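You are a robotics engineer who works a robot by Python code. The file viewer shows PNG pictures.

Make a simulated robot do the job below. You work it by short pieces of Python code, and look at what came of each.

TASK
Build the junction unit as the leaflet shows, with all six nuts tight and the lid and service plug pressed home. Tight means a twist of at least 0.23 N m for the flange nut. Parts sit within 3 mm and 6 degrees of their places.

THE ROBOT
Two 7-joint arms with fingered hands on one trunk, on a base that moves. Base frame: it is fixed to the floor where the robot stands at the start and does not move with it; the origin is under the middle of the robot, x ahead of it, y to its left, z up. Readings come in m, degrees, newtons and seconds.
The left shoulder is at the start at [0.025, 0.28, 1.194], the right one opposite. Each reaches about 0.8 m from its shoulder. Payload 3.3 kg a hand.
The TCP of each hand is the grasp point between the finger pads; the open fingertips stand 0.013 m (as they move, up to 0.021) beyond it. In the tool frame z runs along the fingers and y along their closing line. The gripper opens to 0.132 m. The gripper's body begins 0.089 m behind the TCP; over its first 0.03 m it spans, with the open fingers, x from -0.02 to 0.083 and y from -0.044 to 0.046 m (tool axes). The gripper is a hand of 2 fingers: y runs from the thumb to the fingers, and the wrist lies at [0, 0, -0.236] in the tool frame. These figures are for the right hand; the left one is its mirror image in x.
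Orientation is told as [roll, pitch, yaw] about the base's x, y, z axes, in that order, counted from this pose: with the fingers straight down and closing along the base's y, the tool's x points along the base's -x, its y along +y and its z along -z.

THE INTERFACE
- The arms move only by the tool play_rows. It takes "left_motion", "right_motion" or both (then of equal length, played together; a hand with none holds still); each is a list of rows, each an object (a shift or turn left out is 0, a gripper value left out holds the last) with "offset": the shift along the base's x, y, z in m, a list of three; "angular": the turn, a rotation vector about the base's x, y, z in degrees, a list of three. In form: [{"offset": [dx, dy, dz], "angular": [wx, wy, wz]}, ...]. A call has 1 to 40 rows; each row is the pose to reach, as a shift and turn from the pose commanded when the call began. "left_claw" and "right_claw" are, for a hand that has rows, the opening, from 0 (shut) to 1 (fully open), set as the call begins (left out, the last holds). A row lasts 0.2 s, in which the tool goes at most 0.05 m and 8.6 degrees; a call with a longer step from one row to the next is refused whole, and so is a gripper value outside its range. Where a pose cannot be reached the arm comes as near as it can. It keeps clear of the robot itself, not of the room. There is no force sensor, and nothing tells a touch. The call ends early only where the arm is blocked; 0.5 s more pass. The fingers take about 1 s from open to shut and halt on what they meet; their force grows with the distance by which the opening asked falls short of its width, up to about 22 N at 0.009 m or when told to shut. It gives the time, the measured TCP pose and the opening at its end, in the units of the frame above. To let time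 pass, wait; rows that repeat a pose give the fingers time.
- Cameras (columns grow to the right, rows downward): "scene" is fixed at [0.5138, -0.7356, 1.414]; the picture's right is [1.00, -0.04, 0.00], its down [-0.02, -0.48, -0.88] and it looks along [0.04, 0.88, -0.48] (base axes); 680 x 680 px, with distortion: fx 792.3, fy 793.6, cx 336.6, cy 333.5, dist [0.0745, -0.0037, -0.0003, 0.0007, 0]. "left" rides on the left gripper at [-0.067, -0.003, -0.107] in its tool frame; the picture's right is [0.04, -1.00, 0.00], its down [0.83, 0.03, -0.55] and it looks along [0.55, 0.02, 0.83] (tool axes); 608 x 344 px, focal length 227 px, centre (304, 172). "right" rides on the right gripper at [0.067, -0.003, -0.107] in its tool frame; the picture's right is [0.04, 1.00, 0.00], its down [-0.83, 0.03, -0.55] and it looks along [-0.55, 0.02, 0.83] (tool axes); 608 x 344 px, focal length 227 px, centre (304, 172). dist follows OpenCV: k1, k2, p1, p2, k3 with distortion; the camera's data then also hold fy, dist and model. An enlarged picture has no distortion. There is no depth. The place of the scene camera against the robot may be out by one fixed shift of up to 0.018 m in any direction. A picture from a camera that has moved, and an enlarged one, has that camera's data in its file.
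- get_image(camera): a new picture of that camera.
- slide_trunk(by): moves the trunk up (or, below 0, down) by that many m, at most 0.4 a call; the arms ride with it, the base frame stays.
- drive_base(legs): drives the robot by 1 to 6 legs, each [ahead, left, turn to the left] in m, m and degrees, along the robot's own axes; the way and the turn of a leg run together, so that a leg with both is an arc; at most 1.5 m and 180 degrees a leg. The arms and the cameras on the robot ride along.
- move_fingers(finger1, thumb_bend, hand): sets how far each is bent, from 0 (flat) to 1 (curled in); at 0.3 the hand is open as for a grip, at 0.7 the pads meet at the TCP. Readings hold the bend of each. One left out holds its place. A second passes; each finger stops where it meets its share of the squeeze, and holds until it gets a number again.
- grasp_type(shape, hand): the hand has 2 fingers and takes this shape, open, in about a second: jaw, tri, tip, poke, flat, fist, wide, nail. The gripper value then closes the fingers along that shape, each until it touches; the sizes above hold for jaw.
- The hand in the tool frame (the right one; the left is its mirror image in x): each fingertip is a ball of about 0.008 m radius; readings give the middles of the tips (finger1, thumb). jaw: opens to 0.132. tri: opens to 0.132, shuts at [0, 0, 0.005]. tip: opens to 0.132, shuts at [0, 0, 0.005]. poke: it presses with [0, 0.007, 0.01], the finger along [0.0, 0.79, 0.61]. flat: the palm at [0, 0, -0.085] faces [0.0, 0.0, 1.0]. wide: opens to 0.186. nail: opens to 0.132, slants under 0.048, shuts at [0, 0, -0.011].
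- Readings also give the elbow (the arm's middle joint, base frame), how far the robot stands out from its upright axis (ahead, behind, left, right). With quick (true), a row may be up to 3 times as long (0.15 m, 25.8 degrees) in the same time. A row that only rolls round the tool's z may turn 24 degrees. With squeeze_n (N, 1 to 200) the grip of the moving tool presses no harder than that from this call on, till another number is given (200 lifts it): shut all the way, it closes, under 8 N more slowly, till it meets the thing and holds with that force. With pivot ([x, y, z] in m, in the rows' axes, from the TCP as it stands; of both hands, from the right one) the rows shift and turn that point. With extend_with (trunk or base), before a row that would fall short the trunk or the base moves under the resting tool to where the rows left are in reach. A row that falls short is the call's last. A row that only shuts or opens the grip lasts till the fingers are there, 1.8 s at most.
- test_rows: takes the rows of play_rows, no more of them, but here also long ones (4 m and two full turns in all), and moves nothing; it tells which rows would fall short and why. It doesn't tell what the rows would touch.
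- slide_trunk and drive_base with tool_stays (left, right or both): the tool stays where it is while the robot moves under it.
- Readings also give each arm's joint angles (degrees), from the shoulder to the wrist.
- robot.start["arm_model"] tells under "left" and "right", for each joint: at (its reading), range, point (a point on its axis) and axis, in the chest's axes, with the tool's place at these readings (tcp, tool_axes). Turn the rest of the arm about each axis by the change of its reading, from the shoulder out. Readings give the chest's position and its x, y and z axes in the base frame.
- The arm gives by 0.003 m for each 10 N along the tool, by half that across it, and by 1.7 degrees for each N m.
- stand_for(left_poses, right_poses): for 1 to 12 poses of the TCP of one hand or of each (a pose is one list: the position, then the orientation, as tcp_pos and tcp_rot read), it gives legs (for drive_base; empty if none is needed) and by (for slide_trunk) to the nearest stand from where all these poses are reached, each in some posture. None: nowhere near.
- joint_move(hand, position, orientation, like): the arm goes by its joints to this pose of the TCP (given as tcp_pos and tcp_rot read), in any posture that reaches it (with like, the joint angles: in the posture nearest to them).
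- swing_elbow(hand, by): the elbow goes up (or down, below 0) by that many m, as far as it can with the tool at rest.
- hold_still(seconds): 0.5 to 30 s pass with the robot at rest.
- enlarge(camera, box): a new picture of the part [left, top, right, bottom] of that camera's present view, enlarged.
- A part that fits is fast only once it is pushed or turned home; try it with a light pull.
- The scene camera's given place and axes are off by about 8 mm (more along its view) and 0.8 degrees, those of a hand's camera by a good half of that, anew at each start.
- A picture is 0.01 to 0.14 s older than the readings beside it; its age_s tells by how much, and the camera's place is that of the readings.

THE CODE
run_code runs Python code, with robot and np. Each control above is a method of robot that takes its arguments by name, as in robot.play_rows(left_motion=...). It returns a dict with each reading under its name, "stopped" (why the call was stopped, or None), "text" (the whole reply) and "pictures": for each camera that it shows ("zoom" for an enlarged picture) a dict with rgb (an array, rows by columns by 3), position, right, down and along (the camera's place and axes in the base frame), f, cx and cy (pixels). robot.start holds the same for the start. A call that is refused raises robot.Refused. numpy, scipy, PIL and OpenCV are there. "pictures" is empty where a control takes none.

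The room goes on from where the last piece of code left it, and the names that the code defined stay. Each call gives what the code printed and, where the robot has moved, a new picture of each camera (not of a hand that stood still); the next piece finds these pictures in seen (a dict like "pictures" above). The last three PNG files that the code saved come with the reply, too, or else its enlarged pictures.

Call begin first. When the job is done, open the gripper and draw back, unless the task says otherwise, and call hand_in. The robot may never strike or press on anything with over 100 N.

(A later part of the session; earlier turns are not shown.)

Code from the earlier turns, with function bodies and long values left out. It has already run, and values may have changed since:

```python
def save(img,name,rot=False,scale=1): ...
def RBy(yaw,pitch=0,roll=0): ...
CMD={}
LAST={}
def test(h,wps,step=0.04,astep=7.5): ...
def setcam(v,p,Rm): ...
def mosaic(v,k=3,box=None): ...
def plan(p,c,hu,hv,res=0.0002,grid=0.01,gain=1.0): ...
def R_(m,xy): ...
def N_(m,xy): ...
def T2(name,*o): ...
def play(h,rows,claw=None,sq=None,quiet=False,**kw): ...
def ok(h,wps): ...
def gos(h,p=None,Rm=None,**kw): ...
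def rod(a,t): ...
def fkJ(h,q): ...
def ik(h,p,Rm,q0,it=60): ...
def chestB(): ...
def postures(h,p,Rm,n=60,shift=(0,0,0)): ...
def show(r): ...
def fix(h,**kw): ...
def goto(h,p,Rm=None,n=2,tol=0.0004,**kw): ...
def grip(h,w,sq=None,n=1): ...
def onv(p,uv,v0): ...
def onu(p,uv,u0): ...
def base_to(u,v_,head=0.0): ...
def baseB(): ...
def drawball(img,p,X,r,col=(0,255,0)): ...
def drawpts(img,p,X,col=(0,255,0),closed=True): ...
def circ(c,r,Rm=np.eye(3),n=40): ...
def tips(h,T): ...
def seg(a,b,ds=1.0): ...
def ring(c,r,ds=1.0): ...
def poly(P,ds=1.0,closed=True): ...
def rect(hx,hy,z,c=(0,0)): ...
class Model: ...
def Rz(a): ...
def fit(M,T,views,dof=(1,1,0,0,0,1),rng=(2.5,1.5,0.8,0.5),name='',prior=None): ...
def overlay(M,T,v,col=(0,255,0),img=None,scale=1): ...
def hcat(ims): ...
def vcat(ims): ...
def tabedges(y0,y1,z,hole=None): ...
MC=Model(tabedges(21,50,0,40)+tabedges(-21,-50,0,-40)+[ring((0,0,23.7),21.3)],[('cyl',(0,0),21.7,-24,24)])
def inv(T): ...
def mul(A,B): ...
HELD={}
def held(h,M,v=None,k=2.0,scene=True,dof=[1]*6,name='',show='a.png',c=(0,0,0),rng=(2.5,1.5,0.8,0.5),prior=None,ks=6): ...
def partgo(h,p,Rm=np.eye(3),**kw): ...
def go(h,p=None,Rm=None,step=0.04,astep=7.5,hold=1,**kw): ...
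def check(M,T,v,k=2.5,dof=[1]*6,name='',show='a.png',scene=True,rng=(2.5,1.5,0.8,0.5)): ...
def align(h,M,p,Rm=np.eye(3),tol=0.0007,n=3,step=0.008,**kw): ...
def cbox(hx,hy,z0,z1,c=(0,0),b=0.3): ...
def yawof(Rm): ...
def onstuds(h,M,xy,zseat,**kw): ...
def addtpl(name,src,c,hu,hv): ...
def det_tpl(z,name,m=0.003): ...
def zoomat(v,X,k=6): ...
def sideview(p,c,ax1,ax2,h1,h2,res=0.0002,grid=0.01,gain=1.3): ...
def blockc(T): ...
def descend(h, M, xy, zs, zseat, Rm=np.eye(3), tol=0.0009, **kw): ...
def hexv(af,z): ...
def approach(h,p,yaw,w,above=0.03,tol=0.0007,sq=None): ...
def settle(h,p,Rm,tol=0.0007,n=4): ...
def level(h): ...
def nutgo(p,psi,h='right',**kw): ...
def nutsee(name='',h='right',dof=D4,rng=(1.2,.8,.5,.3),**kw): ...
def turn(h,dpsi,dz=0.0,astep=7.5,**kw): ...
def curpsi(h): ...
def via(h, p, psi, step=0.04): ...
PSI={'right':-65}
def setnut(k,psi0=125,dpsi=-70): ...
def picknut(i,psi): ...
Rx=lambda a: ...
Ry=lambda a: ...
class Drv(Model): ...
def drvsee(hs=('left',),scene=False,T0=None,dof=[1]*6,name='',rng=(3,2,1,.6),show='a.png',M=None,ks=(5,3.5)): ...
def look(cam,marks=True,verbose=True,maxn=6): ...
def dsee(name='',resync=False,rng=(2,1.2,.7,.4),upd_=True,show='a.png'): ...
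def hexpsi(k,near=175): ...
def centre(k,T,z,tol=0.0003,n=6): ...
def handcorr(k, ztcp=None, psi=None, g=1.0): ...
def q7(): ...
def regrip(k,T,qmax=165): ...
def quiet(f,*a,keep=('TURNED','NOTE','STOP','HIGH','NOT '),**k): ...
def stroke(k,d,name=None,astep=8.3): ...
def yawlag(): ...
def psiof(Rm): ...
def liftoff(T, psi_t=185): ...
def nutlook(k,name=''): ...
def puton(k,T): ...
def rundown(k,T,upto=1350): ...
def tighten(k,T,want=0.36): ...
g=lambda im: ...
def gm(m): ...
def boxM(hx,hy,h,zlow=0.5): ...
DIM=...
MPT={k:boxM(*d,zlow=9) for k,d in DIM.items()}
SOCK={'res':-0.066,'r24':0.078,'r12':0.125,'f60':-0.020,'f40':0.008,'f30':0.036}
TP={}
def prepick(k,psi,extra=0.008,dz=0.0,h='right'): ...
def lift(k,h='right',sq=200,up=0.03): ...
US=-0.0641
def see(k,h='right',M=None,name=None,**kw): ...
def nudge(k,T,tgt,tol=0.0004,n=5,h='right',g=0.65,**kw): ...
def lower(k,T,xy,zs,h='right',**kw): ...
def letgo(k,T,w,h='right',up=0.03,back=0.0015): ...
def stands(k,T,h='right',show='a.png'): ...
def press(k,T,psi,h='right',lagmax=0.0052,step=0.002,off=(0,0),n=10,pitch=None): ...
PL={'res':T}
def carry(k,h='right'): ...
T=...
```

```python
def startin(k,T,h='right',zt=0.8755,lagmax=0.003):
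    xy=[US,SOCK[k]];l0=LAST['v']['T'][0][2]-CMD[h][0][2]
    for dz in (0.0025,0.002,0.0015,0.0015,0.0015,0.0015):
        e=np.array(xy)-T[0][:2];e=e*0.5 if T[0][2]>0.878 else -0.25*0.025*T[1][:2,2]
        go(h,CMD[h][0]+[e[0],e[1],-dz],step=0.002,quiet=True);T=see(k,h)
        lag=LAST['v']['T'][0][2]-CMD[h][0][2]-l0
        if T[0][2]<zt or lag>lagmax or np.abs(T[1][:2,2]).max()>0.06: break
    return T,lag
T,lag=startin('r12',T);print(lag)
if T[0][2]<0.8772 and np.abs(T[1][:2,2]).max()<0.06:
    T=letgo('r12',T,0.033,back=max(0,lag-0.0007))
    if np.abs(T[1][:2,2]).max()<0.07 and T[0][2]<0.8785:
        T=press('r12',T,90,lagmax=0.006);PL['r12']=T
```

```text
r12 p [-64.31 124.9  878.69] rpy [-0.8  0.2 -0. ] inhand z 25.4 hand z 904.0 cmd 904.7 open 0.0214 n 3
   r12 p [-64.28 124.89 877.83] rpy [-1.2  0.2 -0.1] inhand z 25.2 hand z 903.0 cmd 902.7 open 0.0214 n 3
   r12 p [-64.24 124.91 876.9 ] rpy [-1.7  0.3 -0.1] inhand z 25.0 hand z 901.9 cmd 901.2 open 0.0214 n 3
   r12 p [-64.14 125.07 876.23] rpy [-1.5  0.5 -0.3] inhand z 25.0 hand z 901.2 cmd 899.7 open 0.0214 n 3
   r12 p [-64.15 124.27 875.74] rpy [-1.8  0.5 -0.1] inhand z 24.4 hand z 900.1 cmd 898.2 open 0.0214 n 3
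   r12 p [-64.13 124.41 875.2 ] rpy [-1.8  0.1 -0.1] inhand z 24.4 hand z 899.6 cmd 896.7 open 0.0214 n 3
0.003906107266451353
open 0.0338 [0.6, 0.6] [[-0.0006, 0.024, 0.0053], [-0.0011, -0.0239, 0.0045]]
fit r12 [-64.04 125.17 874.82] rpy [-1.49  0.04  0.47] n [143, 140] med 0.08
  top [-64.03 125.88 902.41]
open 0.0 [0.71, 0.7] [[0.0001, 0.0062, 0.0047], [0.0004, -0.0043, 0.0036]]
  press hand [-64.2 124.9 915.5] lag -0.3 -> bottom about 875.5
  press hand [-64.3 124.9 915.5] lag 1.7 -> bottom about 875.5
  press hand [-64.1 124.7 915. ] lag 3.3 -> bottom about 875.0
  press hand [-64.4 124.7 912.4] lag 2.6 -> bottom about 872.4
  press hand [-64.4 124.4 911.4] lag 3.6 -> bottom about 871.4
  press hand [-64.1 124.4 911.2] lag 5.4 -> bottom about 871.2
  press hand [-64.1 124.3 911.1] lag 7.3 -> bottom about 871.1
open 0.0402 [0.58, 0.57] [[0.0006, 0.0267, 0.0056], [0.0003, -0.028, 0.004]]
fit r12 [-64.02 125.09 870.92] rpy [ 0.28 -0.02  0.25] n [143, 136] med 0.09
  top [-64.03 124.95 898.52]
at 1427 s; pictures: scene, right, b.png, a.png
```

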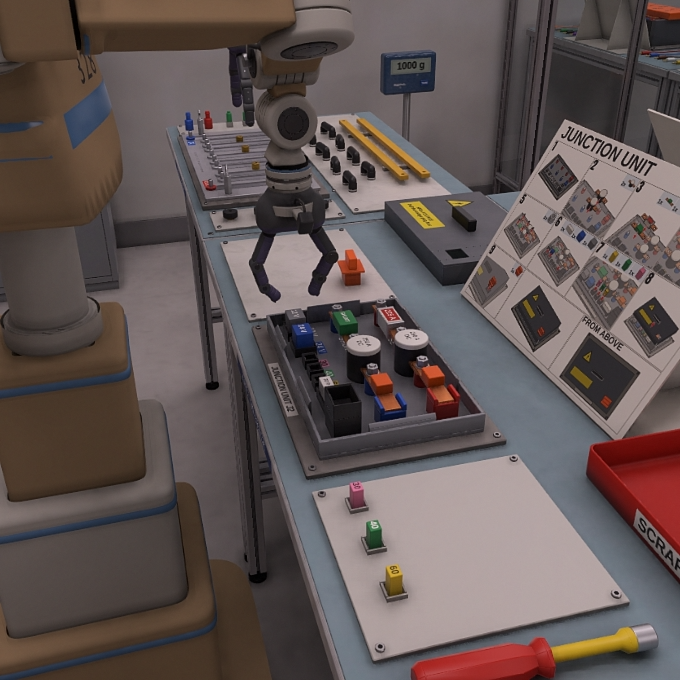

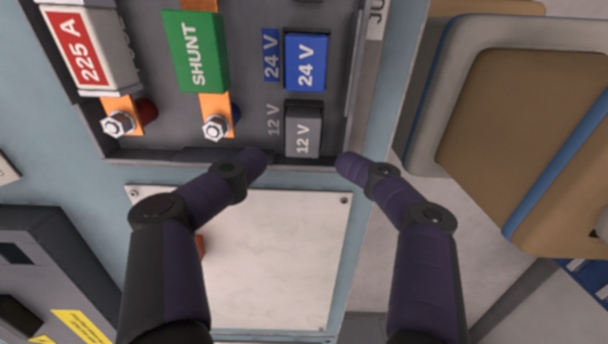

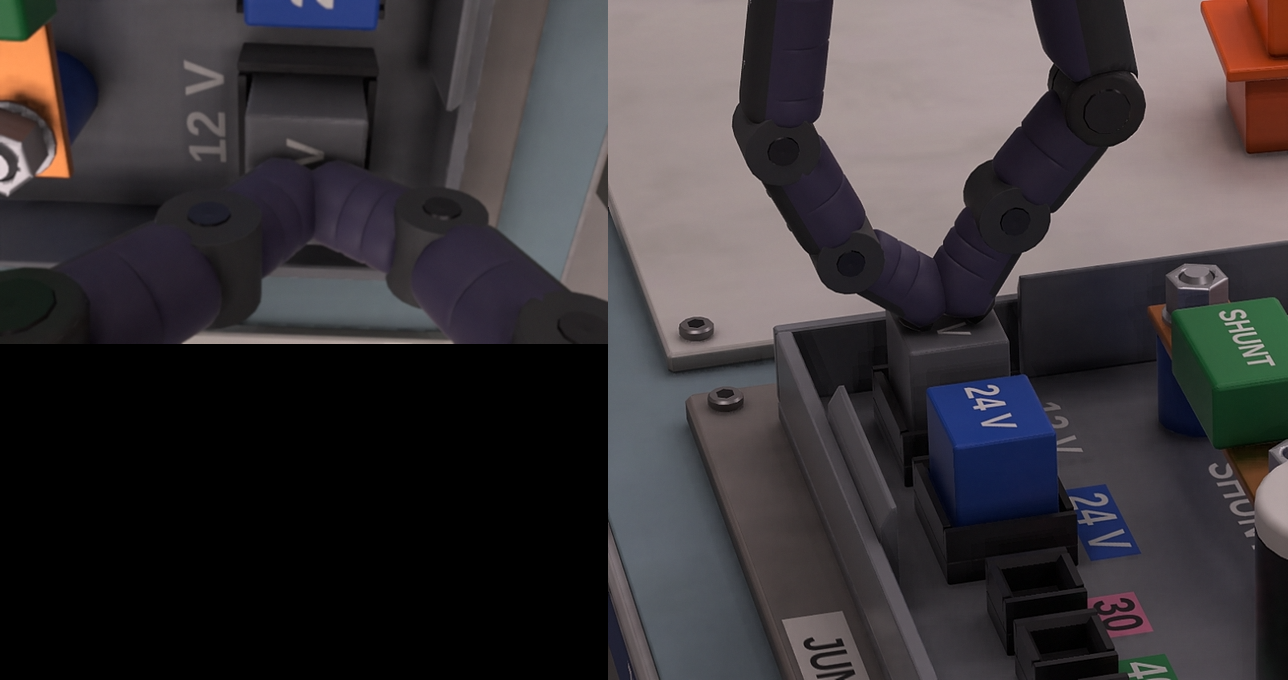

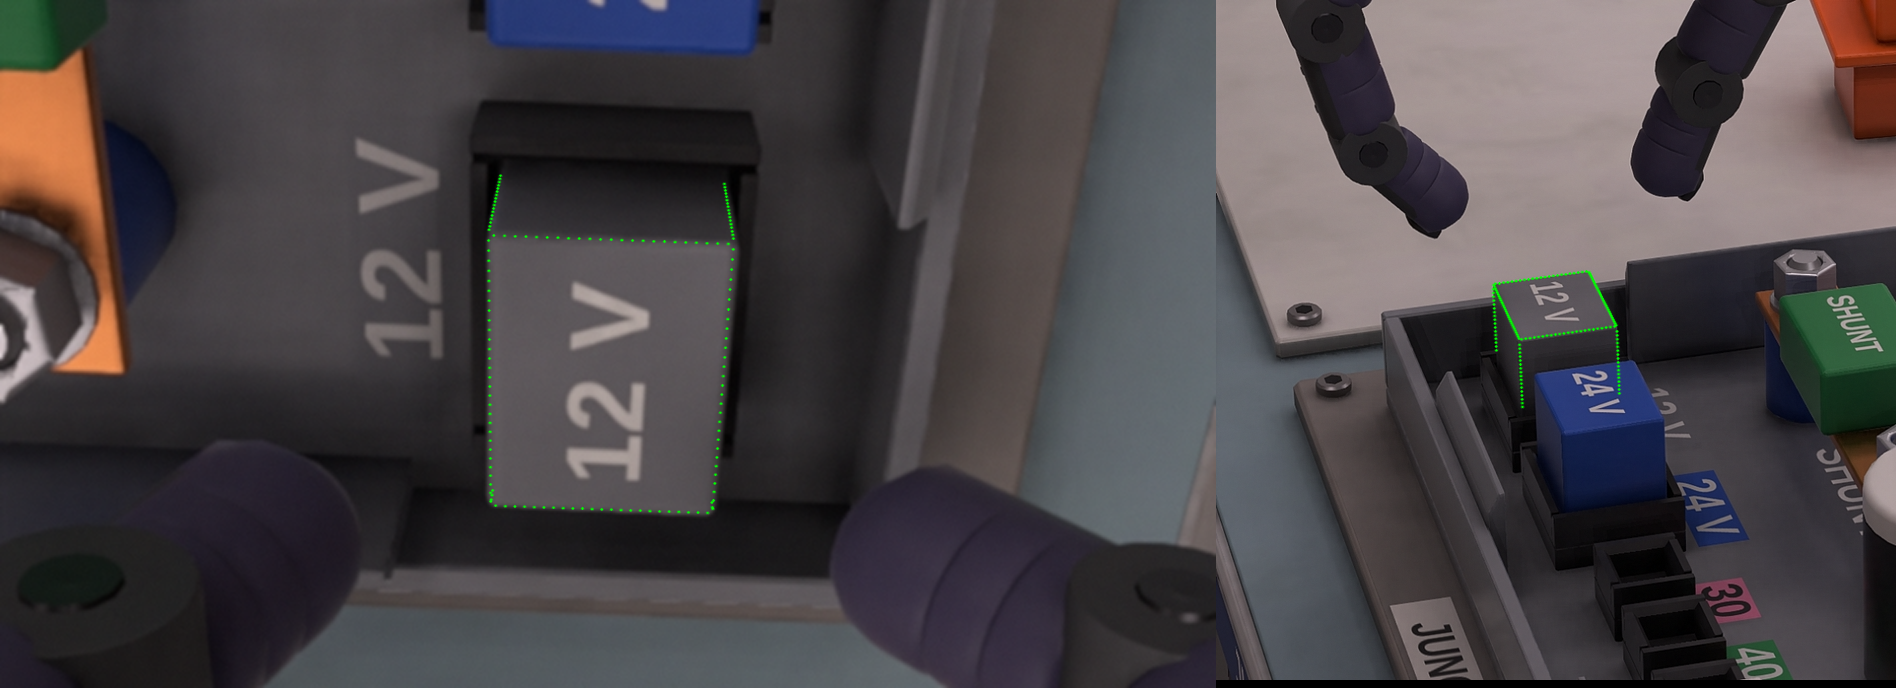

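```python
print([s for s in MC.solids])
go('right',[US,0.125,0.97],RBy(90),quiet=True);PSI['right']=90
via('right',[-0.06,-0.22,0.97],90)
for k in ('f60','f40','f30'): TP[k]=(np.array([-0.08,round(TP[k][0][1],2),0.8566]),np.eye(3))
T=prepick('f60',90,extra=0.011,dz=-0.001)
```

```text
[('cyl', (0, 0), 21.7, -24, 24)]
open 0.0205 [0.68, 0.64] [[-0.0008, 0.0125, 0.0035], [0.0002, -0.0154, 0.0026]]
loc r R1,R2,U1,R3,U3 p [ -80.3 -359.   887.4] rpy [ 0.03  0.24 89.96] vs read [ 0.6  0.6 -0. ] vs cmd [-0.3  1.   0.1] res 0.2
loc r R1,R2,U1,R3,U3 p [ -79.5 -360.7  882.1] rpy [-0.04 -0.28 89.93] vs read [-0.8  0.2 -0. ] vs cmd [ 0.5 -0.7  0.8] res 0.3
loc r R1,R2,U1,R3,U3 p [ -80.4 -359.6  881.1] rpy [-0.06 -0.22 89.96] vs read [ 0.4 -0.4 -0.7] vs cmd [-0.6  0.6 -0.5] res 0.3
fit f60 [ -80.23 -360.72  857.41] rpy [0.  0.  0.4] n [83, 93] med 0.06
in hand [ 1.24 -0.19 23.66]
at 1438 s; pictures: scene, right, a.png
```

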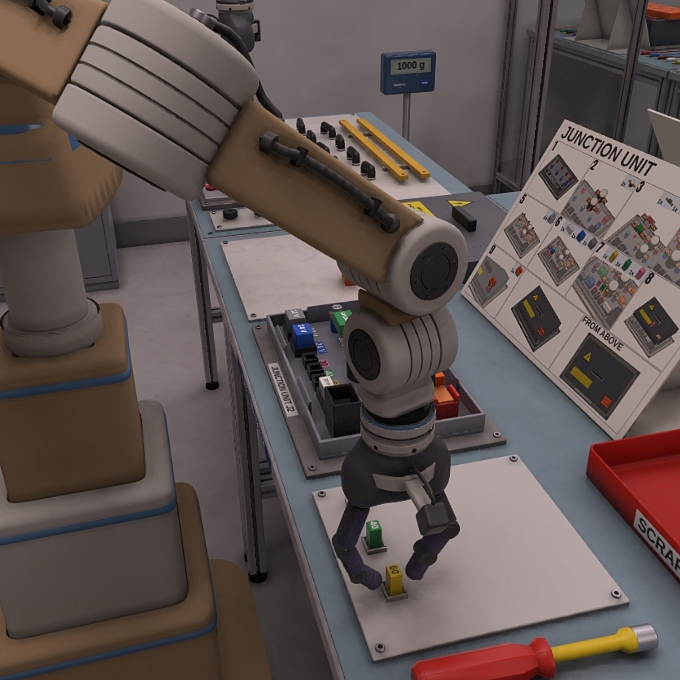

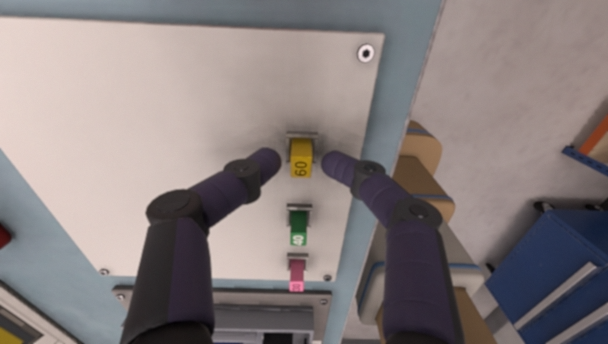

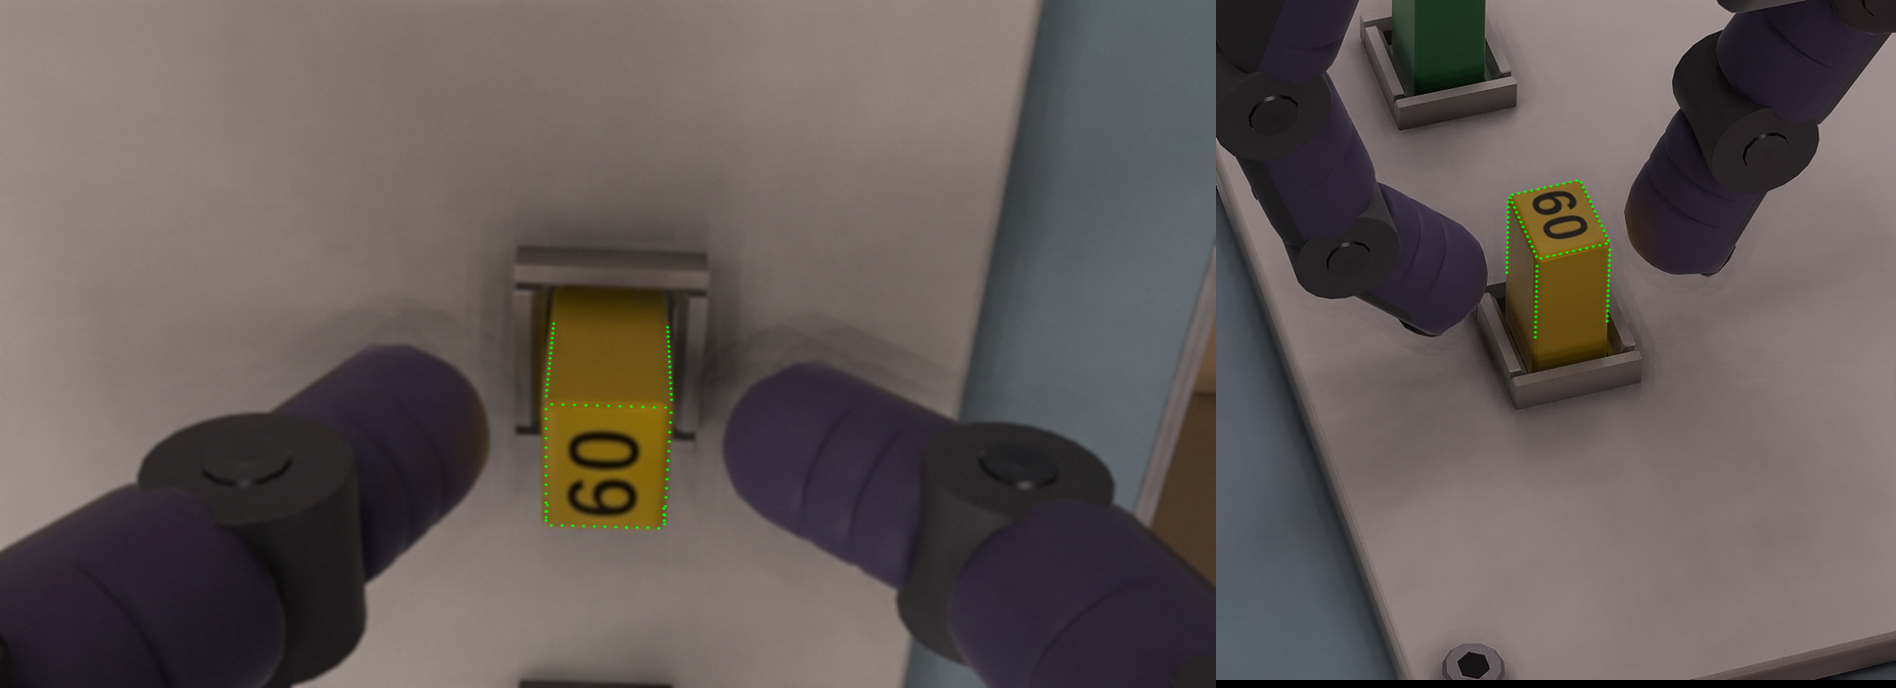

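```python
go('right',CMD['right'][0]+[0,-0.0006,0],step=0.002,quiet=True);v=fix('right')
T=check(MPT['f60'],TP['f60'],v,k=3,dof=[1,1,0,0,0,1],name='f60',rng=(1.2,.8,.5,.3),show=None);HELD['right']=mul(inv(v['T']),T);print(HELD['right'][0])
T=lift('f60',up=0.04,sq=200)
T,good=carry('f60');print(good)
```

```text
loc r R1,R2,U1,R3,U3 p [ -79.4 -360.2  881.1] rpy [-0.05 -0.28 89.93] vs read [ 0.2 -0.2  0.3] vs cmd [ 1.  -0.1  0.1] res 0.3
fit f60 [ -80.03 -360.08  856.6 ] rpy [0.   0.   0.14] n [84, 88] med 0.07
[-0.      0.0006  0.0245]
open 0.0076 [0.68, 0.68] [[0.0008, 0.0113, 0.0052], [-0.0003, -0.0109, 0.0044]]
loc r R1,R2,U1,R3,U3 p [ -80.4 -361.2  918.8] rpy [-0.13 -0.24 89.91] vs read [-0.1  0.3  0.2] vs cmd [-1.  -0.9 -2.4] res 0.3
fit f60 [ -80.09 -361.35  895.95] rpy [ 0.69 -1.73  0.73] n [127, 123] med 0.06
  slip mm [ 0.32 -0.9  -1.72] deg [ 1.63 -0.75 -0.62] open 0.0075
   f60 p [-64.35 -22.97 903.42] rpy [-0.2 -0.  -0.3] inhand z 22.8 hand z 926.3 cmd 926.3 open 0.0078 n 5
   f60 p [-63.43 -19.03 884.14] rpy [-0.2  0.1 -0.4] inhand z 22.9 hand z 907.0 cmd 907.0 open 0.0078 n 5
   f60 p [-63.5  -20.   882.41] rpy [-0.2  0.1 -0.4] inhand z 22.8 hand z 905.2 cmd 904.2 open 0.0074 n 5
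   f60 p [-63.65 -19.97 880.91] rpy [-0.   0.1 -0.5] inhand z 23.0 hand z 903.9 cmd 902.9 open 0.0074 n 5
   f60 p [-63.66 -19.91 881.08] rpy [-0.1  0.1 -0.3] inhand z 22.9 hand z 904.0 cmd 903.0 open 0.0074 n 5
   f60 p [-64.61 -19.7  880.94] rpy [-0.  -0.  -0.2] inhand z 22.9 hand z 903.8 cmd 903.0 open 0.0074 n 5
   f60 p [-63.81 -19.89 880.71] rpy [-0.1  0.1 -0.2] inhand z 22.9 hand z 903.6 cmd 903.0 open 0.0074 n 5
True
at 1451 s; pictures: scene, right, a.png
```

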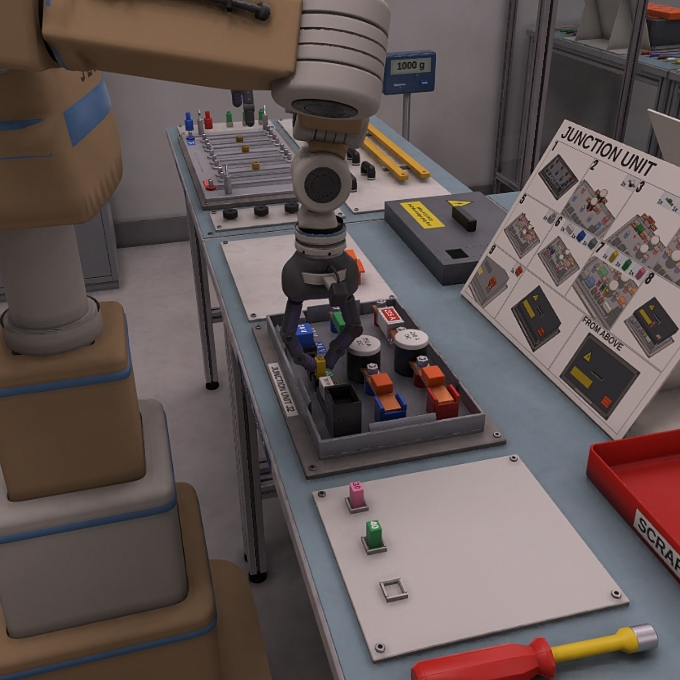

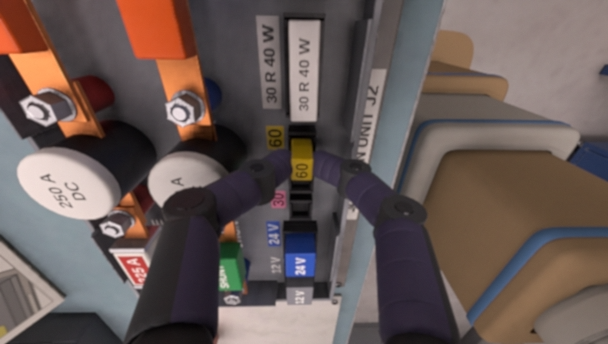

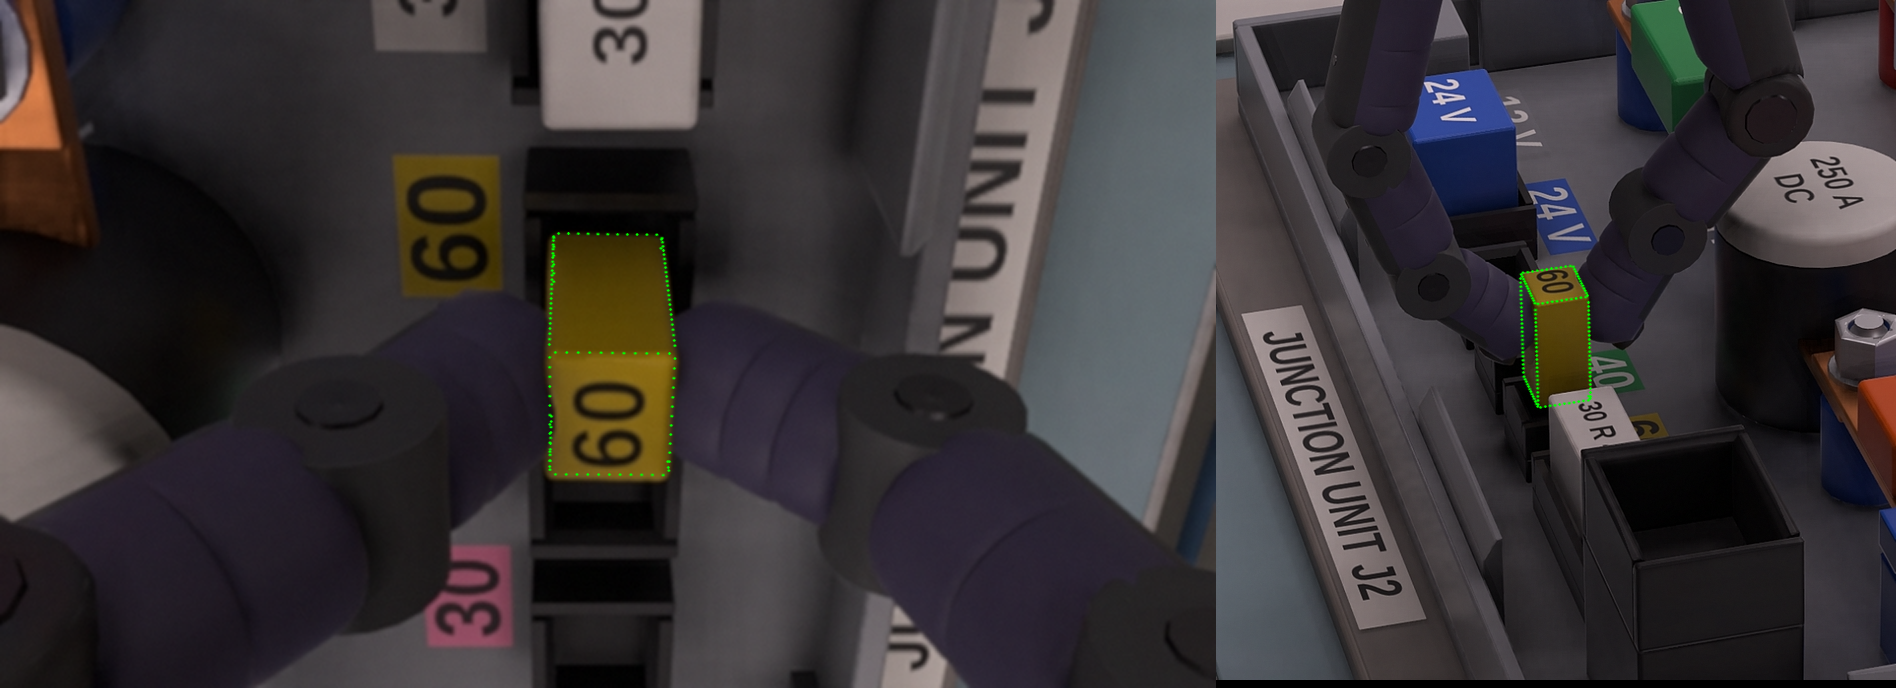

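```python
T,lag=startin('f60',T,zt=0.8758);print(lag)
if T[0][2]<0.8772 and np.abs(T[1][:2,2]).max()<0.06:
    T=letgo('f60',T,0.0165,back=max(0,lag-0.0007))
```

```text
f60 p [-64.3  -20.09 878.82] rpy [-0.5  0.4 -0.7] inhand z 22.9 hand z 901.7 cmd 900.5 open 0.0074 n 5
   f60 p [-64.35 -20.11 877.86] rpy [-0.6  0.3 -0.4] inhand z 22.8 hand z 900.6 cmd 898.5 open 0.0074 n 5
   f60 p [-64.3  -20.07 876.93] rpy [-2.3  0.3 -0.5] inhand z 22.5 hand z 899.4 cmd 897.0 open 0.0076 n 5
   f60 p [-64.18 -20.05 876.45] rpy [-2.   0.5 -0.4] inhand z 22.2 hand z 898.6 cmd 895.5 open 0.0077 n 5
   f60 p [-64.69 -20.31 875.38] rpy [-3.   1.7  0.1] inhand z 22.1 hand z 897.4 cmd 894.0 open 0.0077 n 5
0.002815070331569247
open 0.0165 [0.65, 0.65] [[0.0006, 0.0159, 0.0053], [0.0002, -0.0158, 0.0046]]
fit f60 [-64.23 -22.91 876.08] rpy [-9.06 -0.12 -1.48] n [68, 90] med 0.09
  top [-64.17 -18.87 901.46]
at 1457 s; pictures: scene, right, a.png
```

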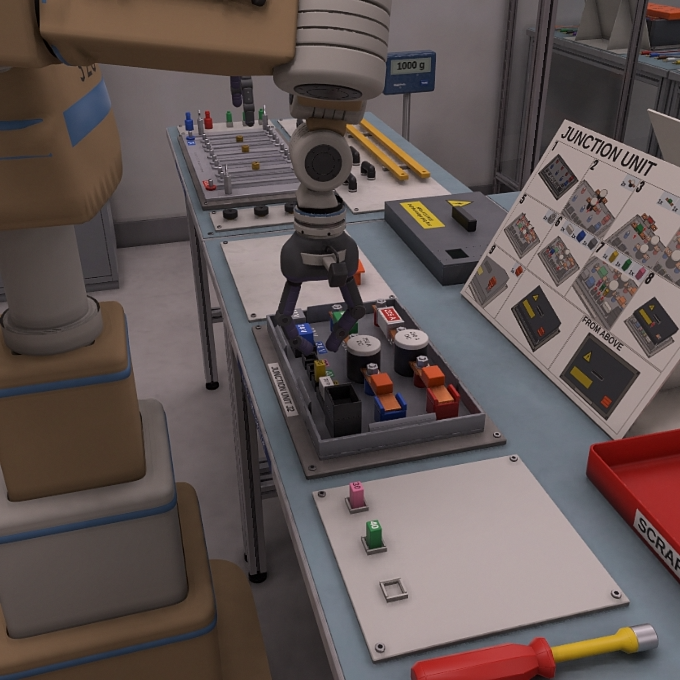

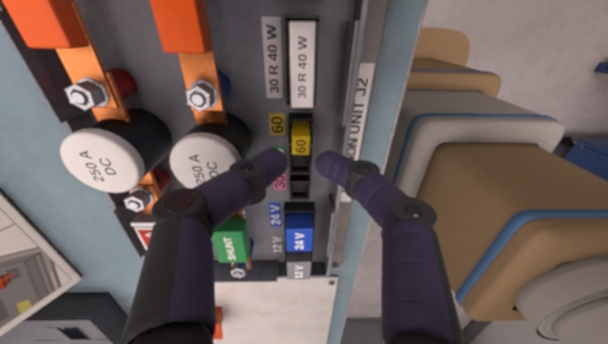

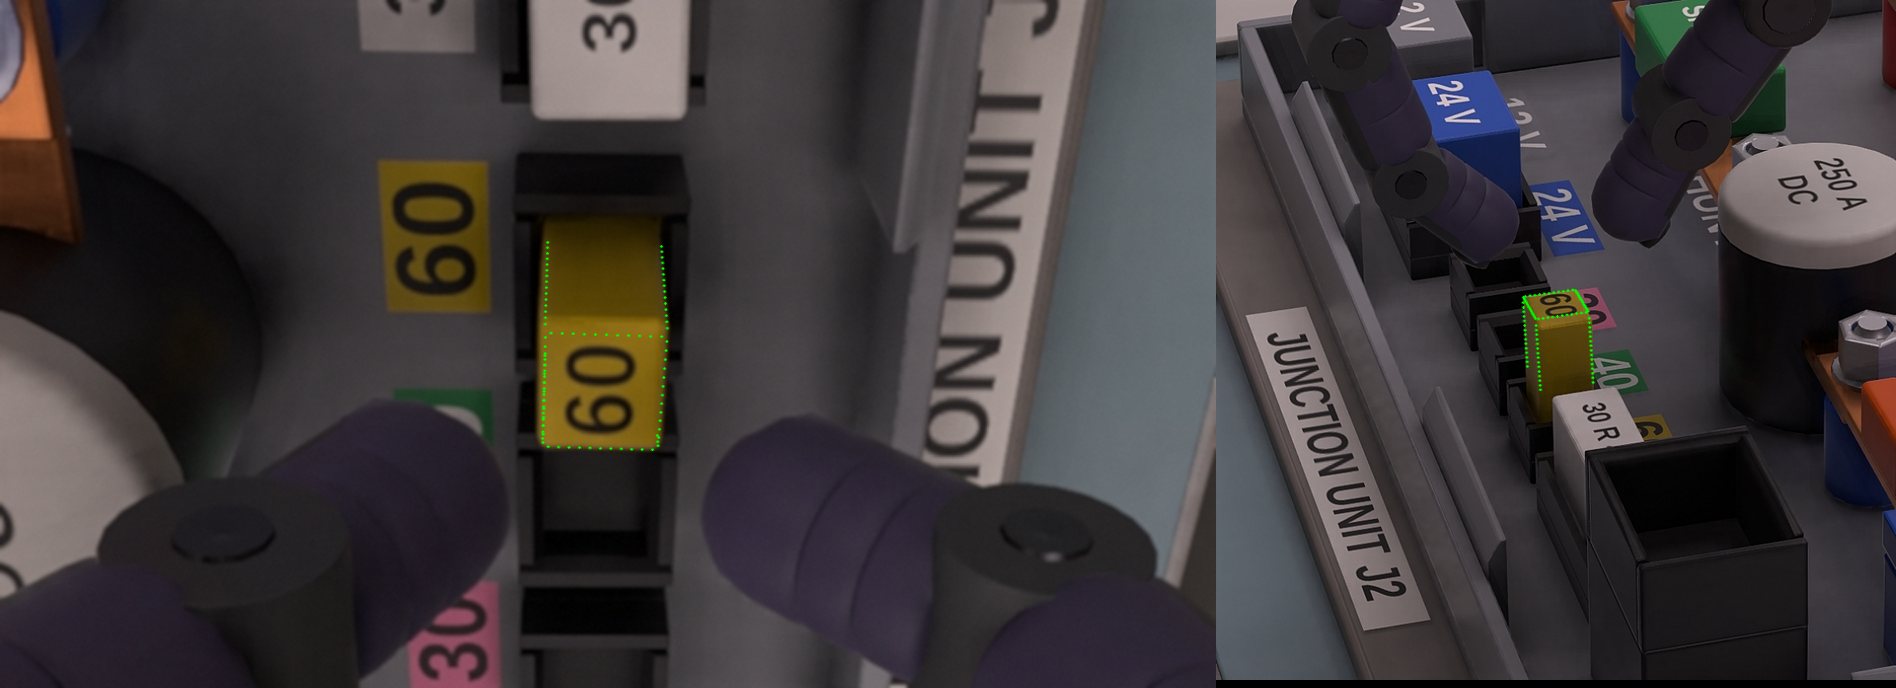

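```python
def stands(k,T,h='right',show='a.png'):
    v=fix(h,verbose=False);X=T[0]+[0,0,0.018];vs=[zoomat(v,X,3.5),zoomat(look('scene'),X,6)]
    T=(np.array([US,SOCK[k],T[0][2]]),np.eye(3))
    T=fit(MPT[k],T,vs,dof=[1]*6,rng=(1.6,1.1,.7,.4),name=k,prior=[3,3,.02,.3,.3,.2]);print('  top',np.round((T[0]+T[1]@[0,0,DIM[k][2]/1000])*1000,2))
    save(hcat([overlay(MPT[k],T,vs[0],scale=2),overlay(MPT[k],T,vs[1])]),show);return T
T=stands('f60',T,show='c.png')
if np.abs(T[1][:2,2]).max()<0.07 and T[0][2]<0.8785:
    T=press('f60',T,90,lagmax=0.0052);PL['f60']=T
```

```text
fit f60 [-64.11 -20.01 875.5 ] rpy [-0.21 -0.01 -0.13] n [86, 92] med 0.14
  top [-64.12 -19.91 901.2 ]
open 0.0001 [0.71, 0.7] [[-0.0001, 0.0045, 0.0055], [0.0002, -0.0054, 0.0042]]
  press hand [-63.4 -20.4 914.5] lag 0.6 -> bottom about 876.4
  press hand [-63.5 -20.5 914.1] lag 2.2 -> bottom about 876.0
  press hand [-63.4 -20.6 911.9] lag 2.1 -> bottom about 873.8
  press hand [-62.9 -20.7 910. ] lag 2.1 -> bottom about 871.9
  press hand [-63.7 -20.8 909.2] lag 3.3 -> bottom about 871.1
  press hand [-63.8 -20.7 908.9] lag 5.0 -> bottom about 870.8
  press hand [-63.9 -20.7 908.4] lag 6.5 -> bottom about 870.3
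open 0.0384 [0.58, 0.58] [[-0.0003, 0.0279, 0.0061], [-0.0007, -0.0283, 0.0057]]
fit f60 [-64.42 -20.02 870.95] rpy [ 0.8   0.78 -0.93] n [70, 89] med 0.10
  top [-64.07 -20.39 896.65]
at 1469 s; pictures: scene, right, c.png, b.png, a.png
```

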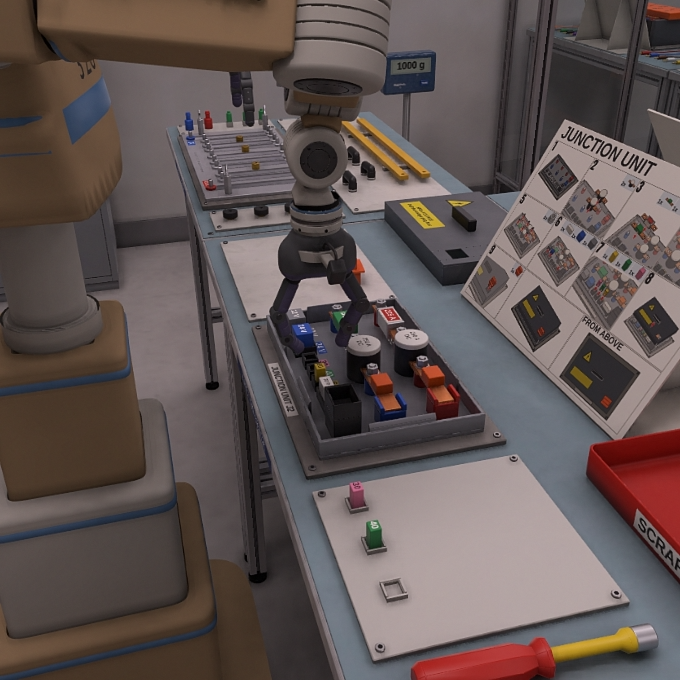

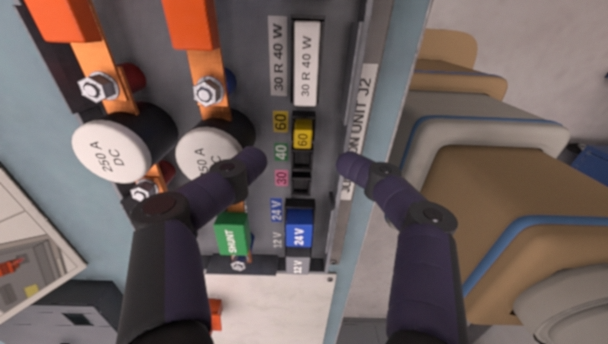

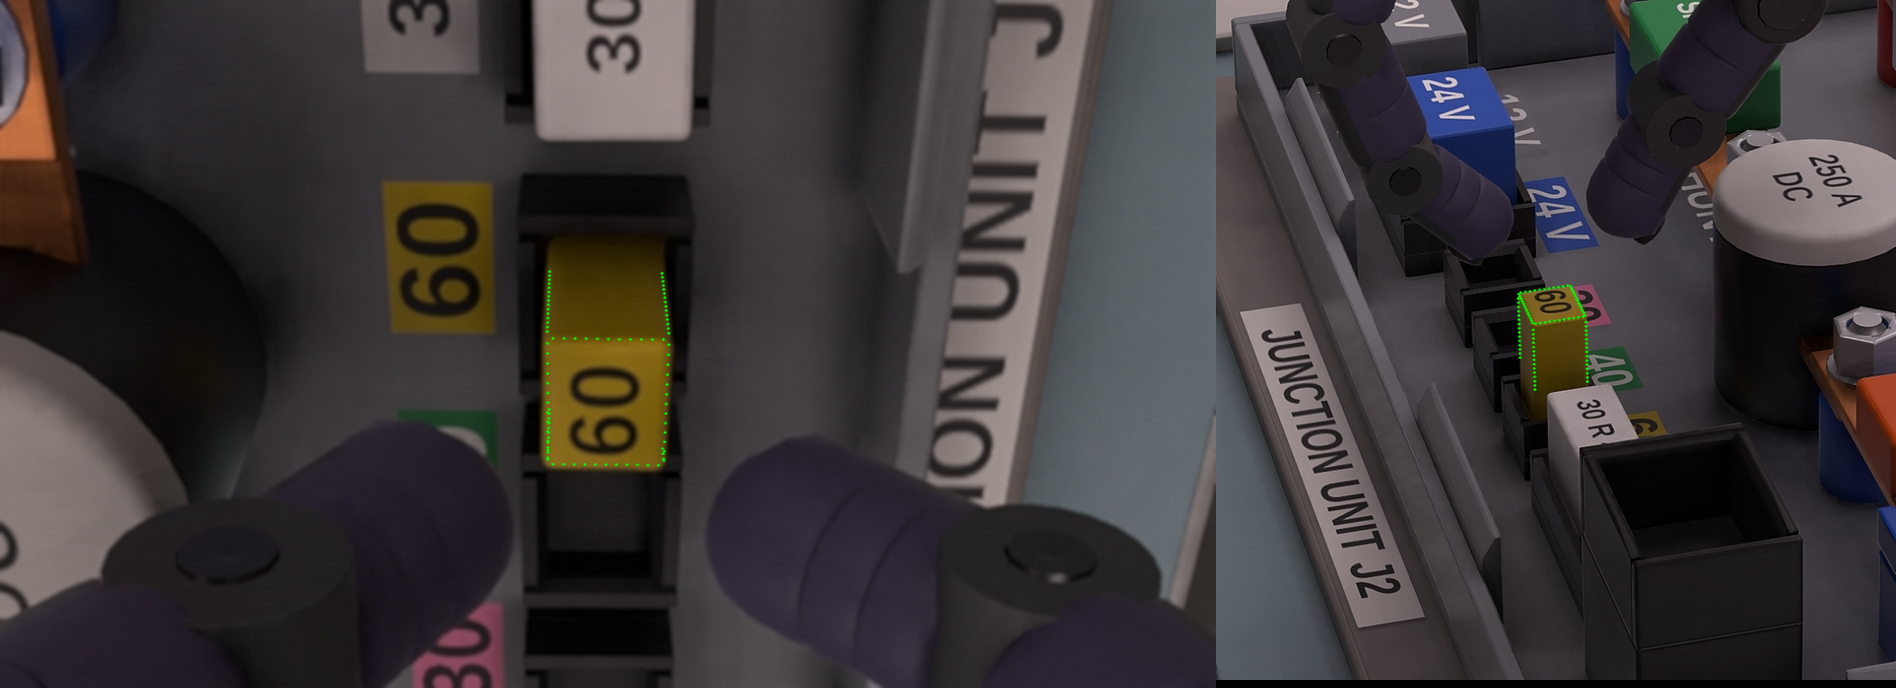

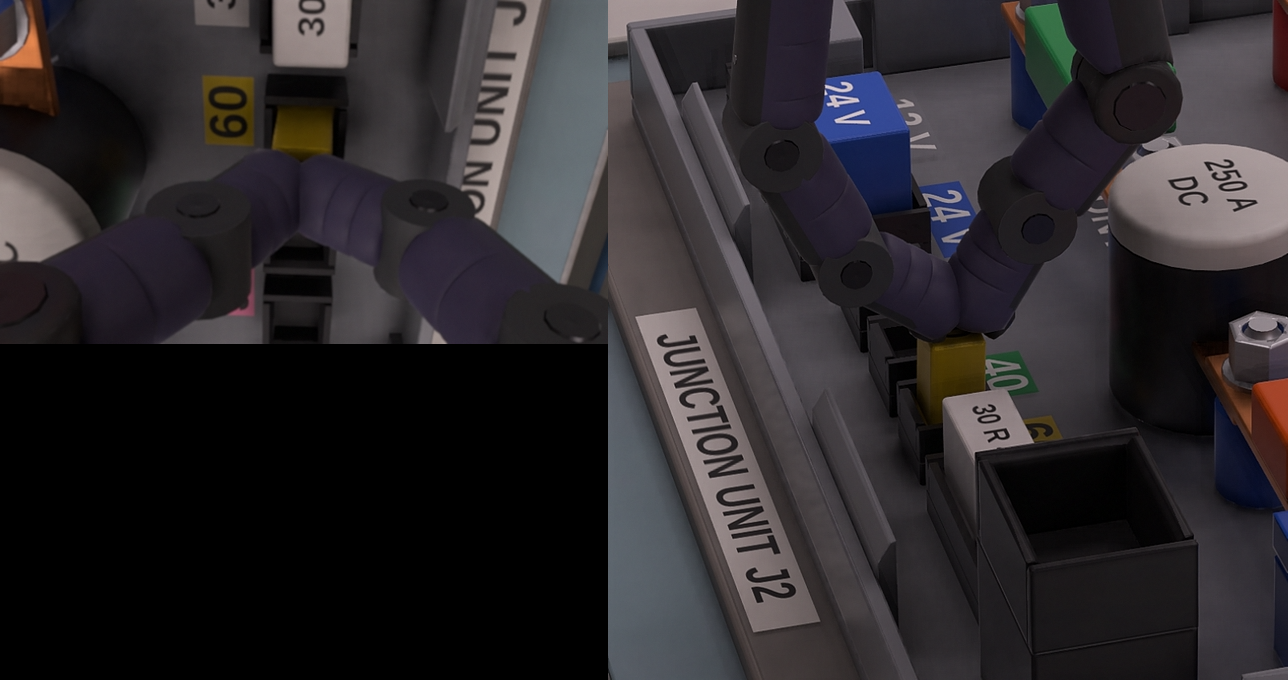

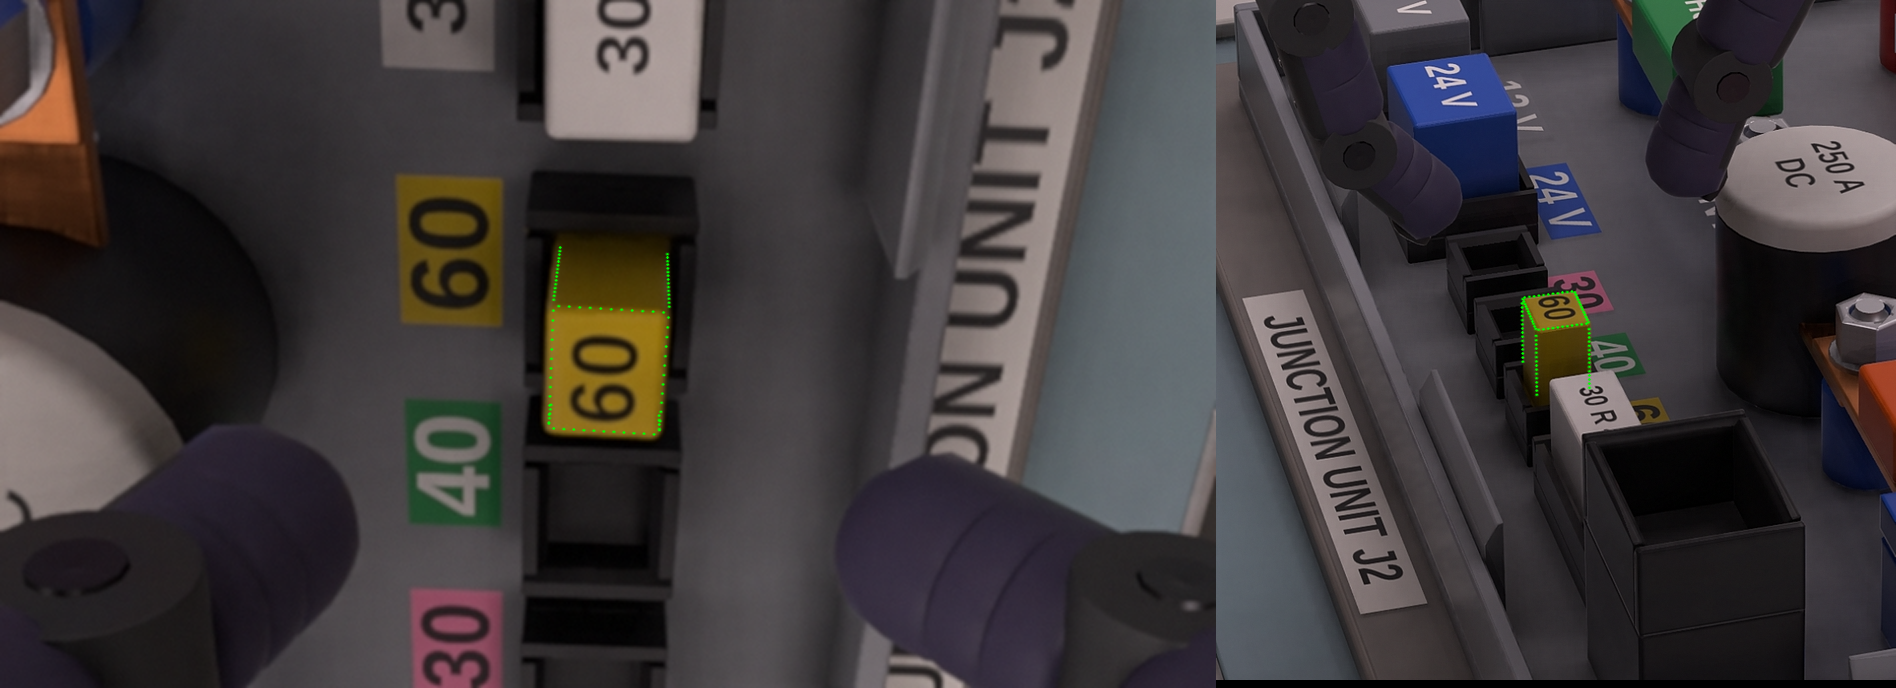

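```python
def fetchfuse(k):
    go('right',CMD['right'][0]+[0,0,0.03],RBy(90),quiet=True);PSI['right']=90
    via('right',[-0.07,-0.21,0.965],90)
    T=prepick(k,90,extra=0.011,dz=-0.0005);v=fix('right',verbose=False)
    T=check(MPT[k],TP[k],v,k=3,dof=[1,1,0,0,0,1],name=k,rng=(1.2,.8,.5,.3),show=None);HELD['right']=mul(inv(v['T']),T);print(HELD['right'][0])
    assert np.abs(HELD['right'][0][:2]).max()<0.0012
    T=lift(k,up=0.04,sq=200)
    return carry(k)
T,good=fetchfuse('f40');print(good)
```

```text
open 0.0221 [0.63, 0.63] [[0.0003, 0.0194, 0.0051], [0.001, -0.0204, 0.0046]]
loc r R2,U1,R3,U3 p [ -80.5 -298.9  887.3] rpy [-0.27 -0.21 90.08] vs read [0.6 0.1 0.5] vs cmd [-0.5  1.1 -0.5] res 0.3
loc r R2,U1,R3,U3 p [ -79.1 -299.   881.9] rpy [-0.34 -0.3  90.05] vs read [-0.8  0.2 -0.3] vs cmd [0.9 1.  0.1] res 0.5
loc r R2,U1,R3,U3 p [ -80.  -299.1  881.3] rpy [-0.35 -0.25 90.04] vs read [ 0.3 -0.2 -0. ] vs cmd [-0.3  0.7 -0.6] res 0.3
loc r R2,U1,R3,U3 p [ -80.  -299.3  881.7] rpy [-0.36 -0.29 90.04] vs read [ 0.3 -0.2 -0.1] vs cmd [0.1 0.4 0. ] res 0.4
fit f40 [ -80.17 -300.52  857.25] rpy [0.   0.   0.57] n [80, 67] med 0.06
in hand [ 1.3   0.37 24.41]
fit f40 [ -80.04 -299.97  856.6 ] rpy [0.   0.   0.37] n [80, 71] med 0.06
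[0.0008 0.0002 0.0251]
open 0.0093 [0.68, 0.68] [[-0.0003, 0.0117, 0.0045], [0.0002, -0.01, 0.005]]
loc r R2,U1,R3,U3 p [ -80.9 -300.5  922.8] rpy [ 0.23  0.11 90.07] vs read [-0.3  0.1 -0.5] vs cmd [-1.  -1.1  1.2] res 0.5
fit f40 [ -81.13 -301.11  899.39] rpy [ 0.21 -1.84  0.49] n [140, 116] med 0.07
  slip mm [-0.15 -0.14 -1.63] deg [ 2.43 -0.62 -0.1 ] open 0.0093
   f40 p [-64.26   6.49 901.43] rpy [-0.6 -0.7  0.8] inhand z 23.4 hand z 924.9 cmd 924.9 open 0.0093 n 5
   f40 p [-63.18   9.85 884.62] rpy [-0.1  0.9  0.5] inhand z 23.3 hand z 907.9 cmd 907.9 open 0.0089 n 5
   f40 p [-64.32   6.88 881.59] rpy [0.  1.2 0. ] inhand z 23.3 hand z 904.9 cmd 904.6 open 0.0089 n 5
   f40 p [-63.95   8.59 881.34] rpy [ 0.   1.4 -0.7] inhand z 23.2 hand z 904.5 cmd 904.1 open 0.0089 n 5
   f40 p [-63.86   8.7  881.16] rpy [0.1 1.  0.4] inhand z 23.4 hand z 904.5 cmd 903.8 open 0.0089 n 5
   f40 p [-63.22   7.55 881.04] rpy [-0.   1.4 -0.2] inhand z 23.3 hand z 904.3 cmd 903.6 open 0.0089 n 5
   f40 p [-64.4    8.06 881.67] rpy [ 0.   1.3 -0.2] inhand z 23.3 hand z 904.9 cmd 903.6 open 0.0089 n 5
True
at 1491 s; pictures: scene, right, a.png
```

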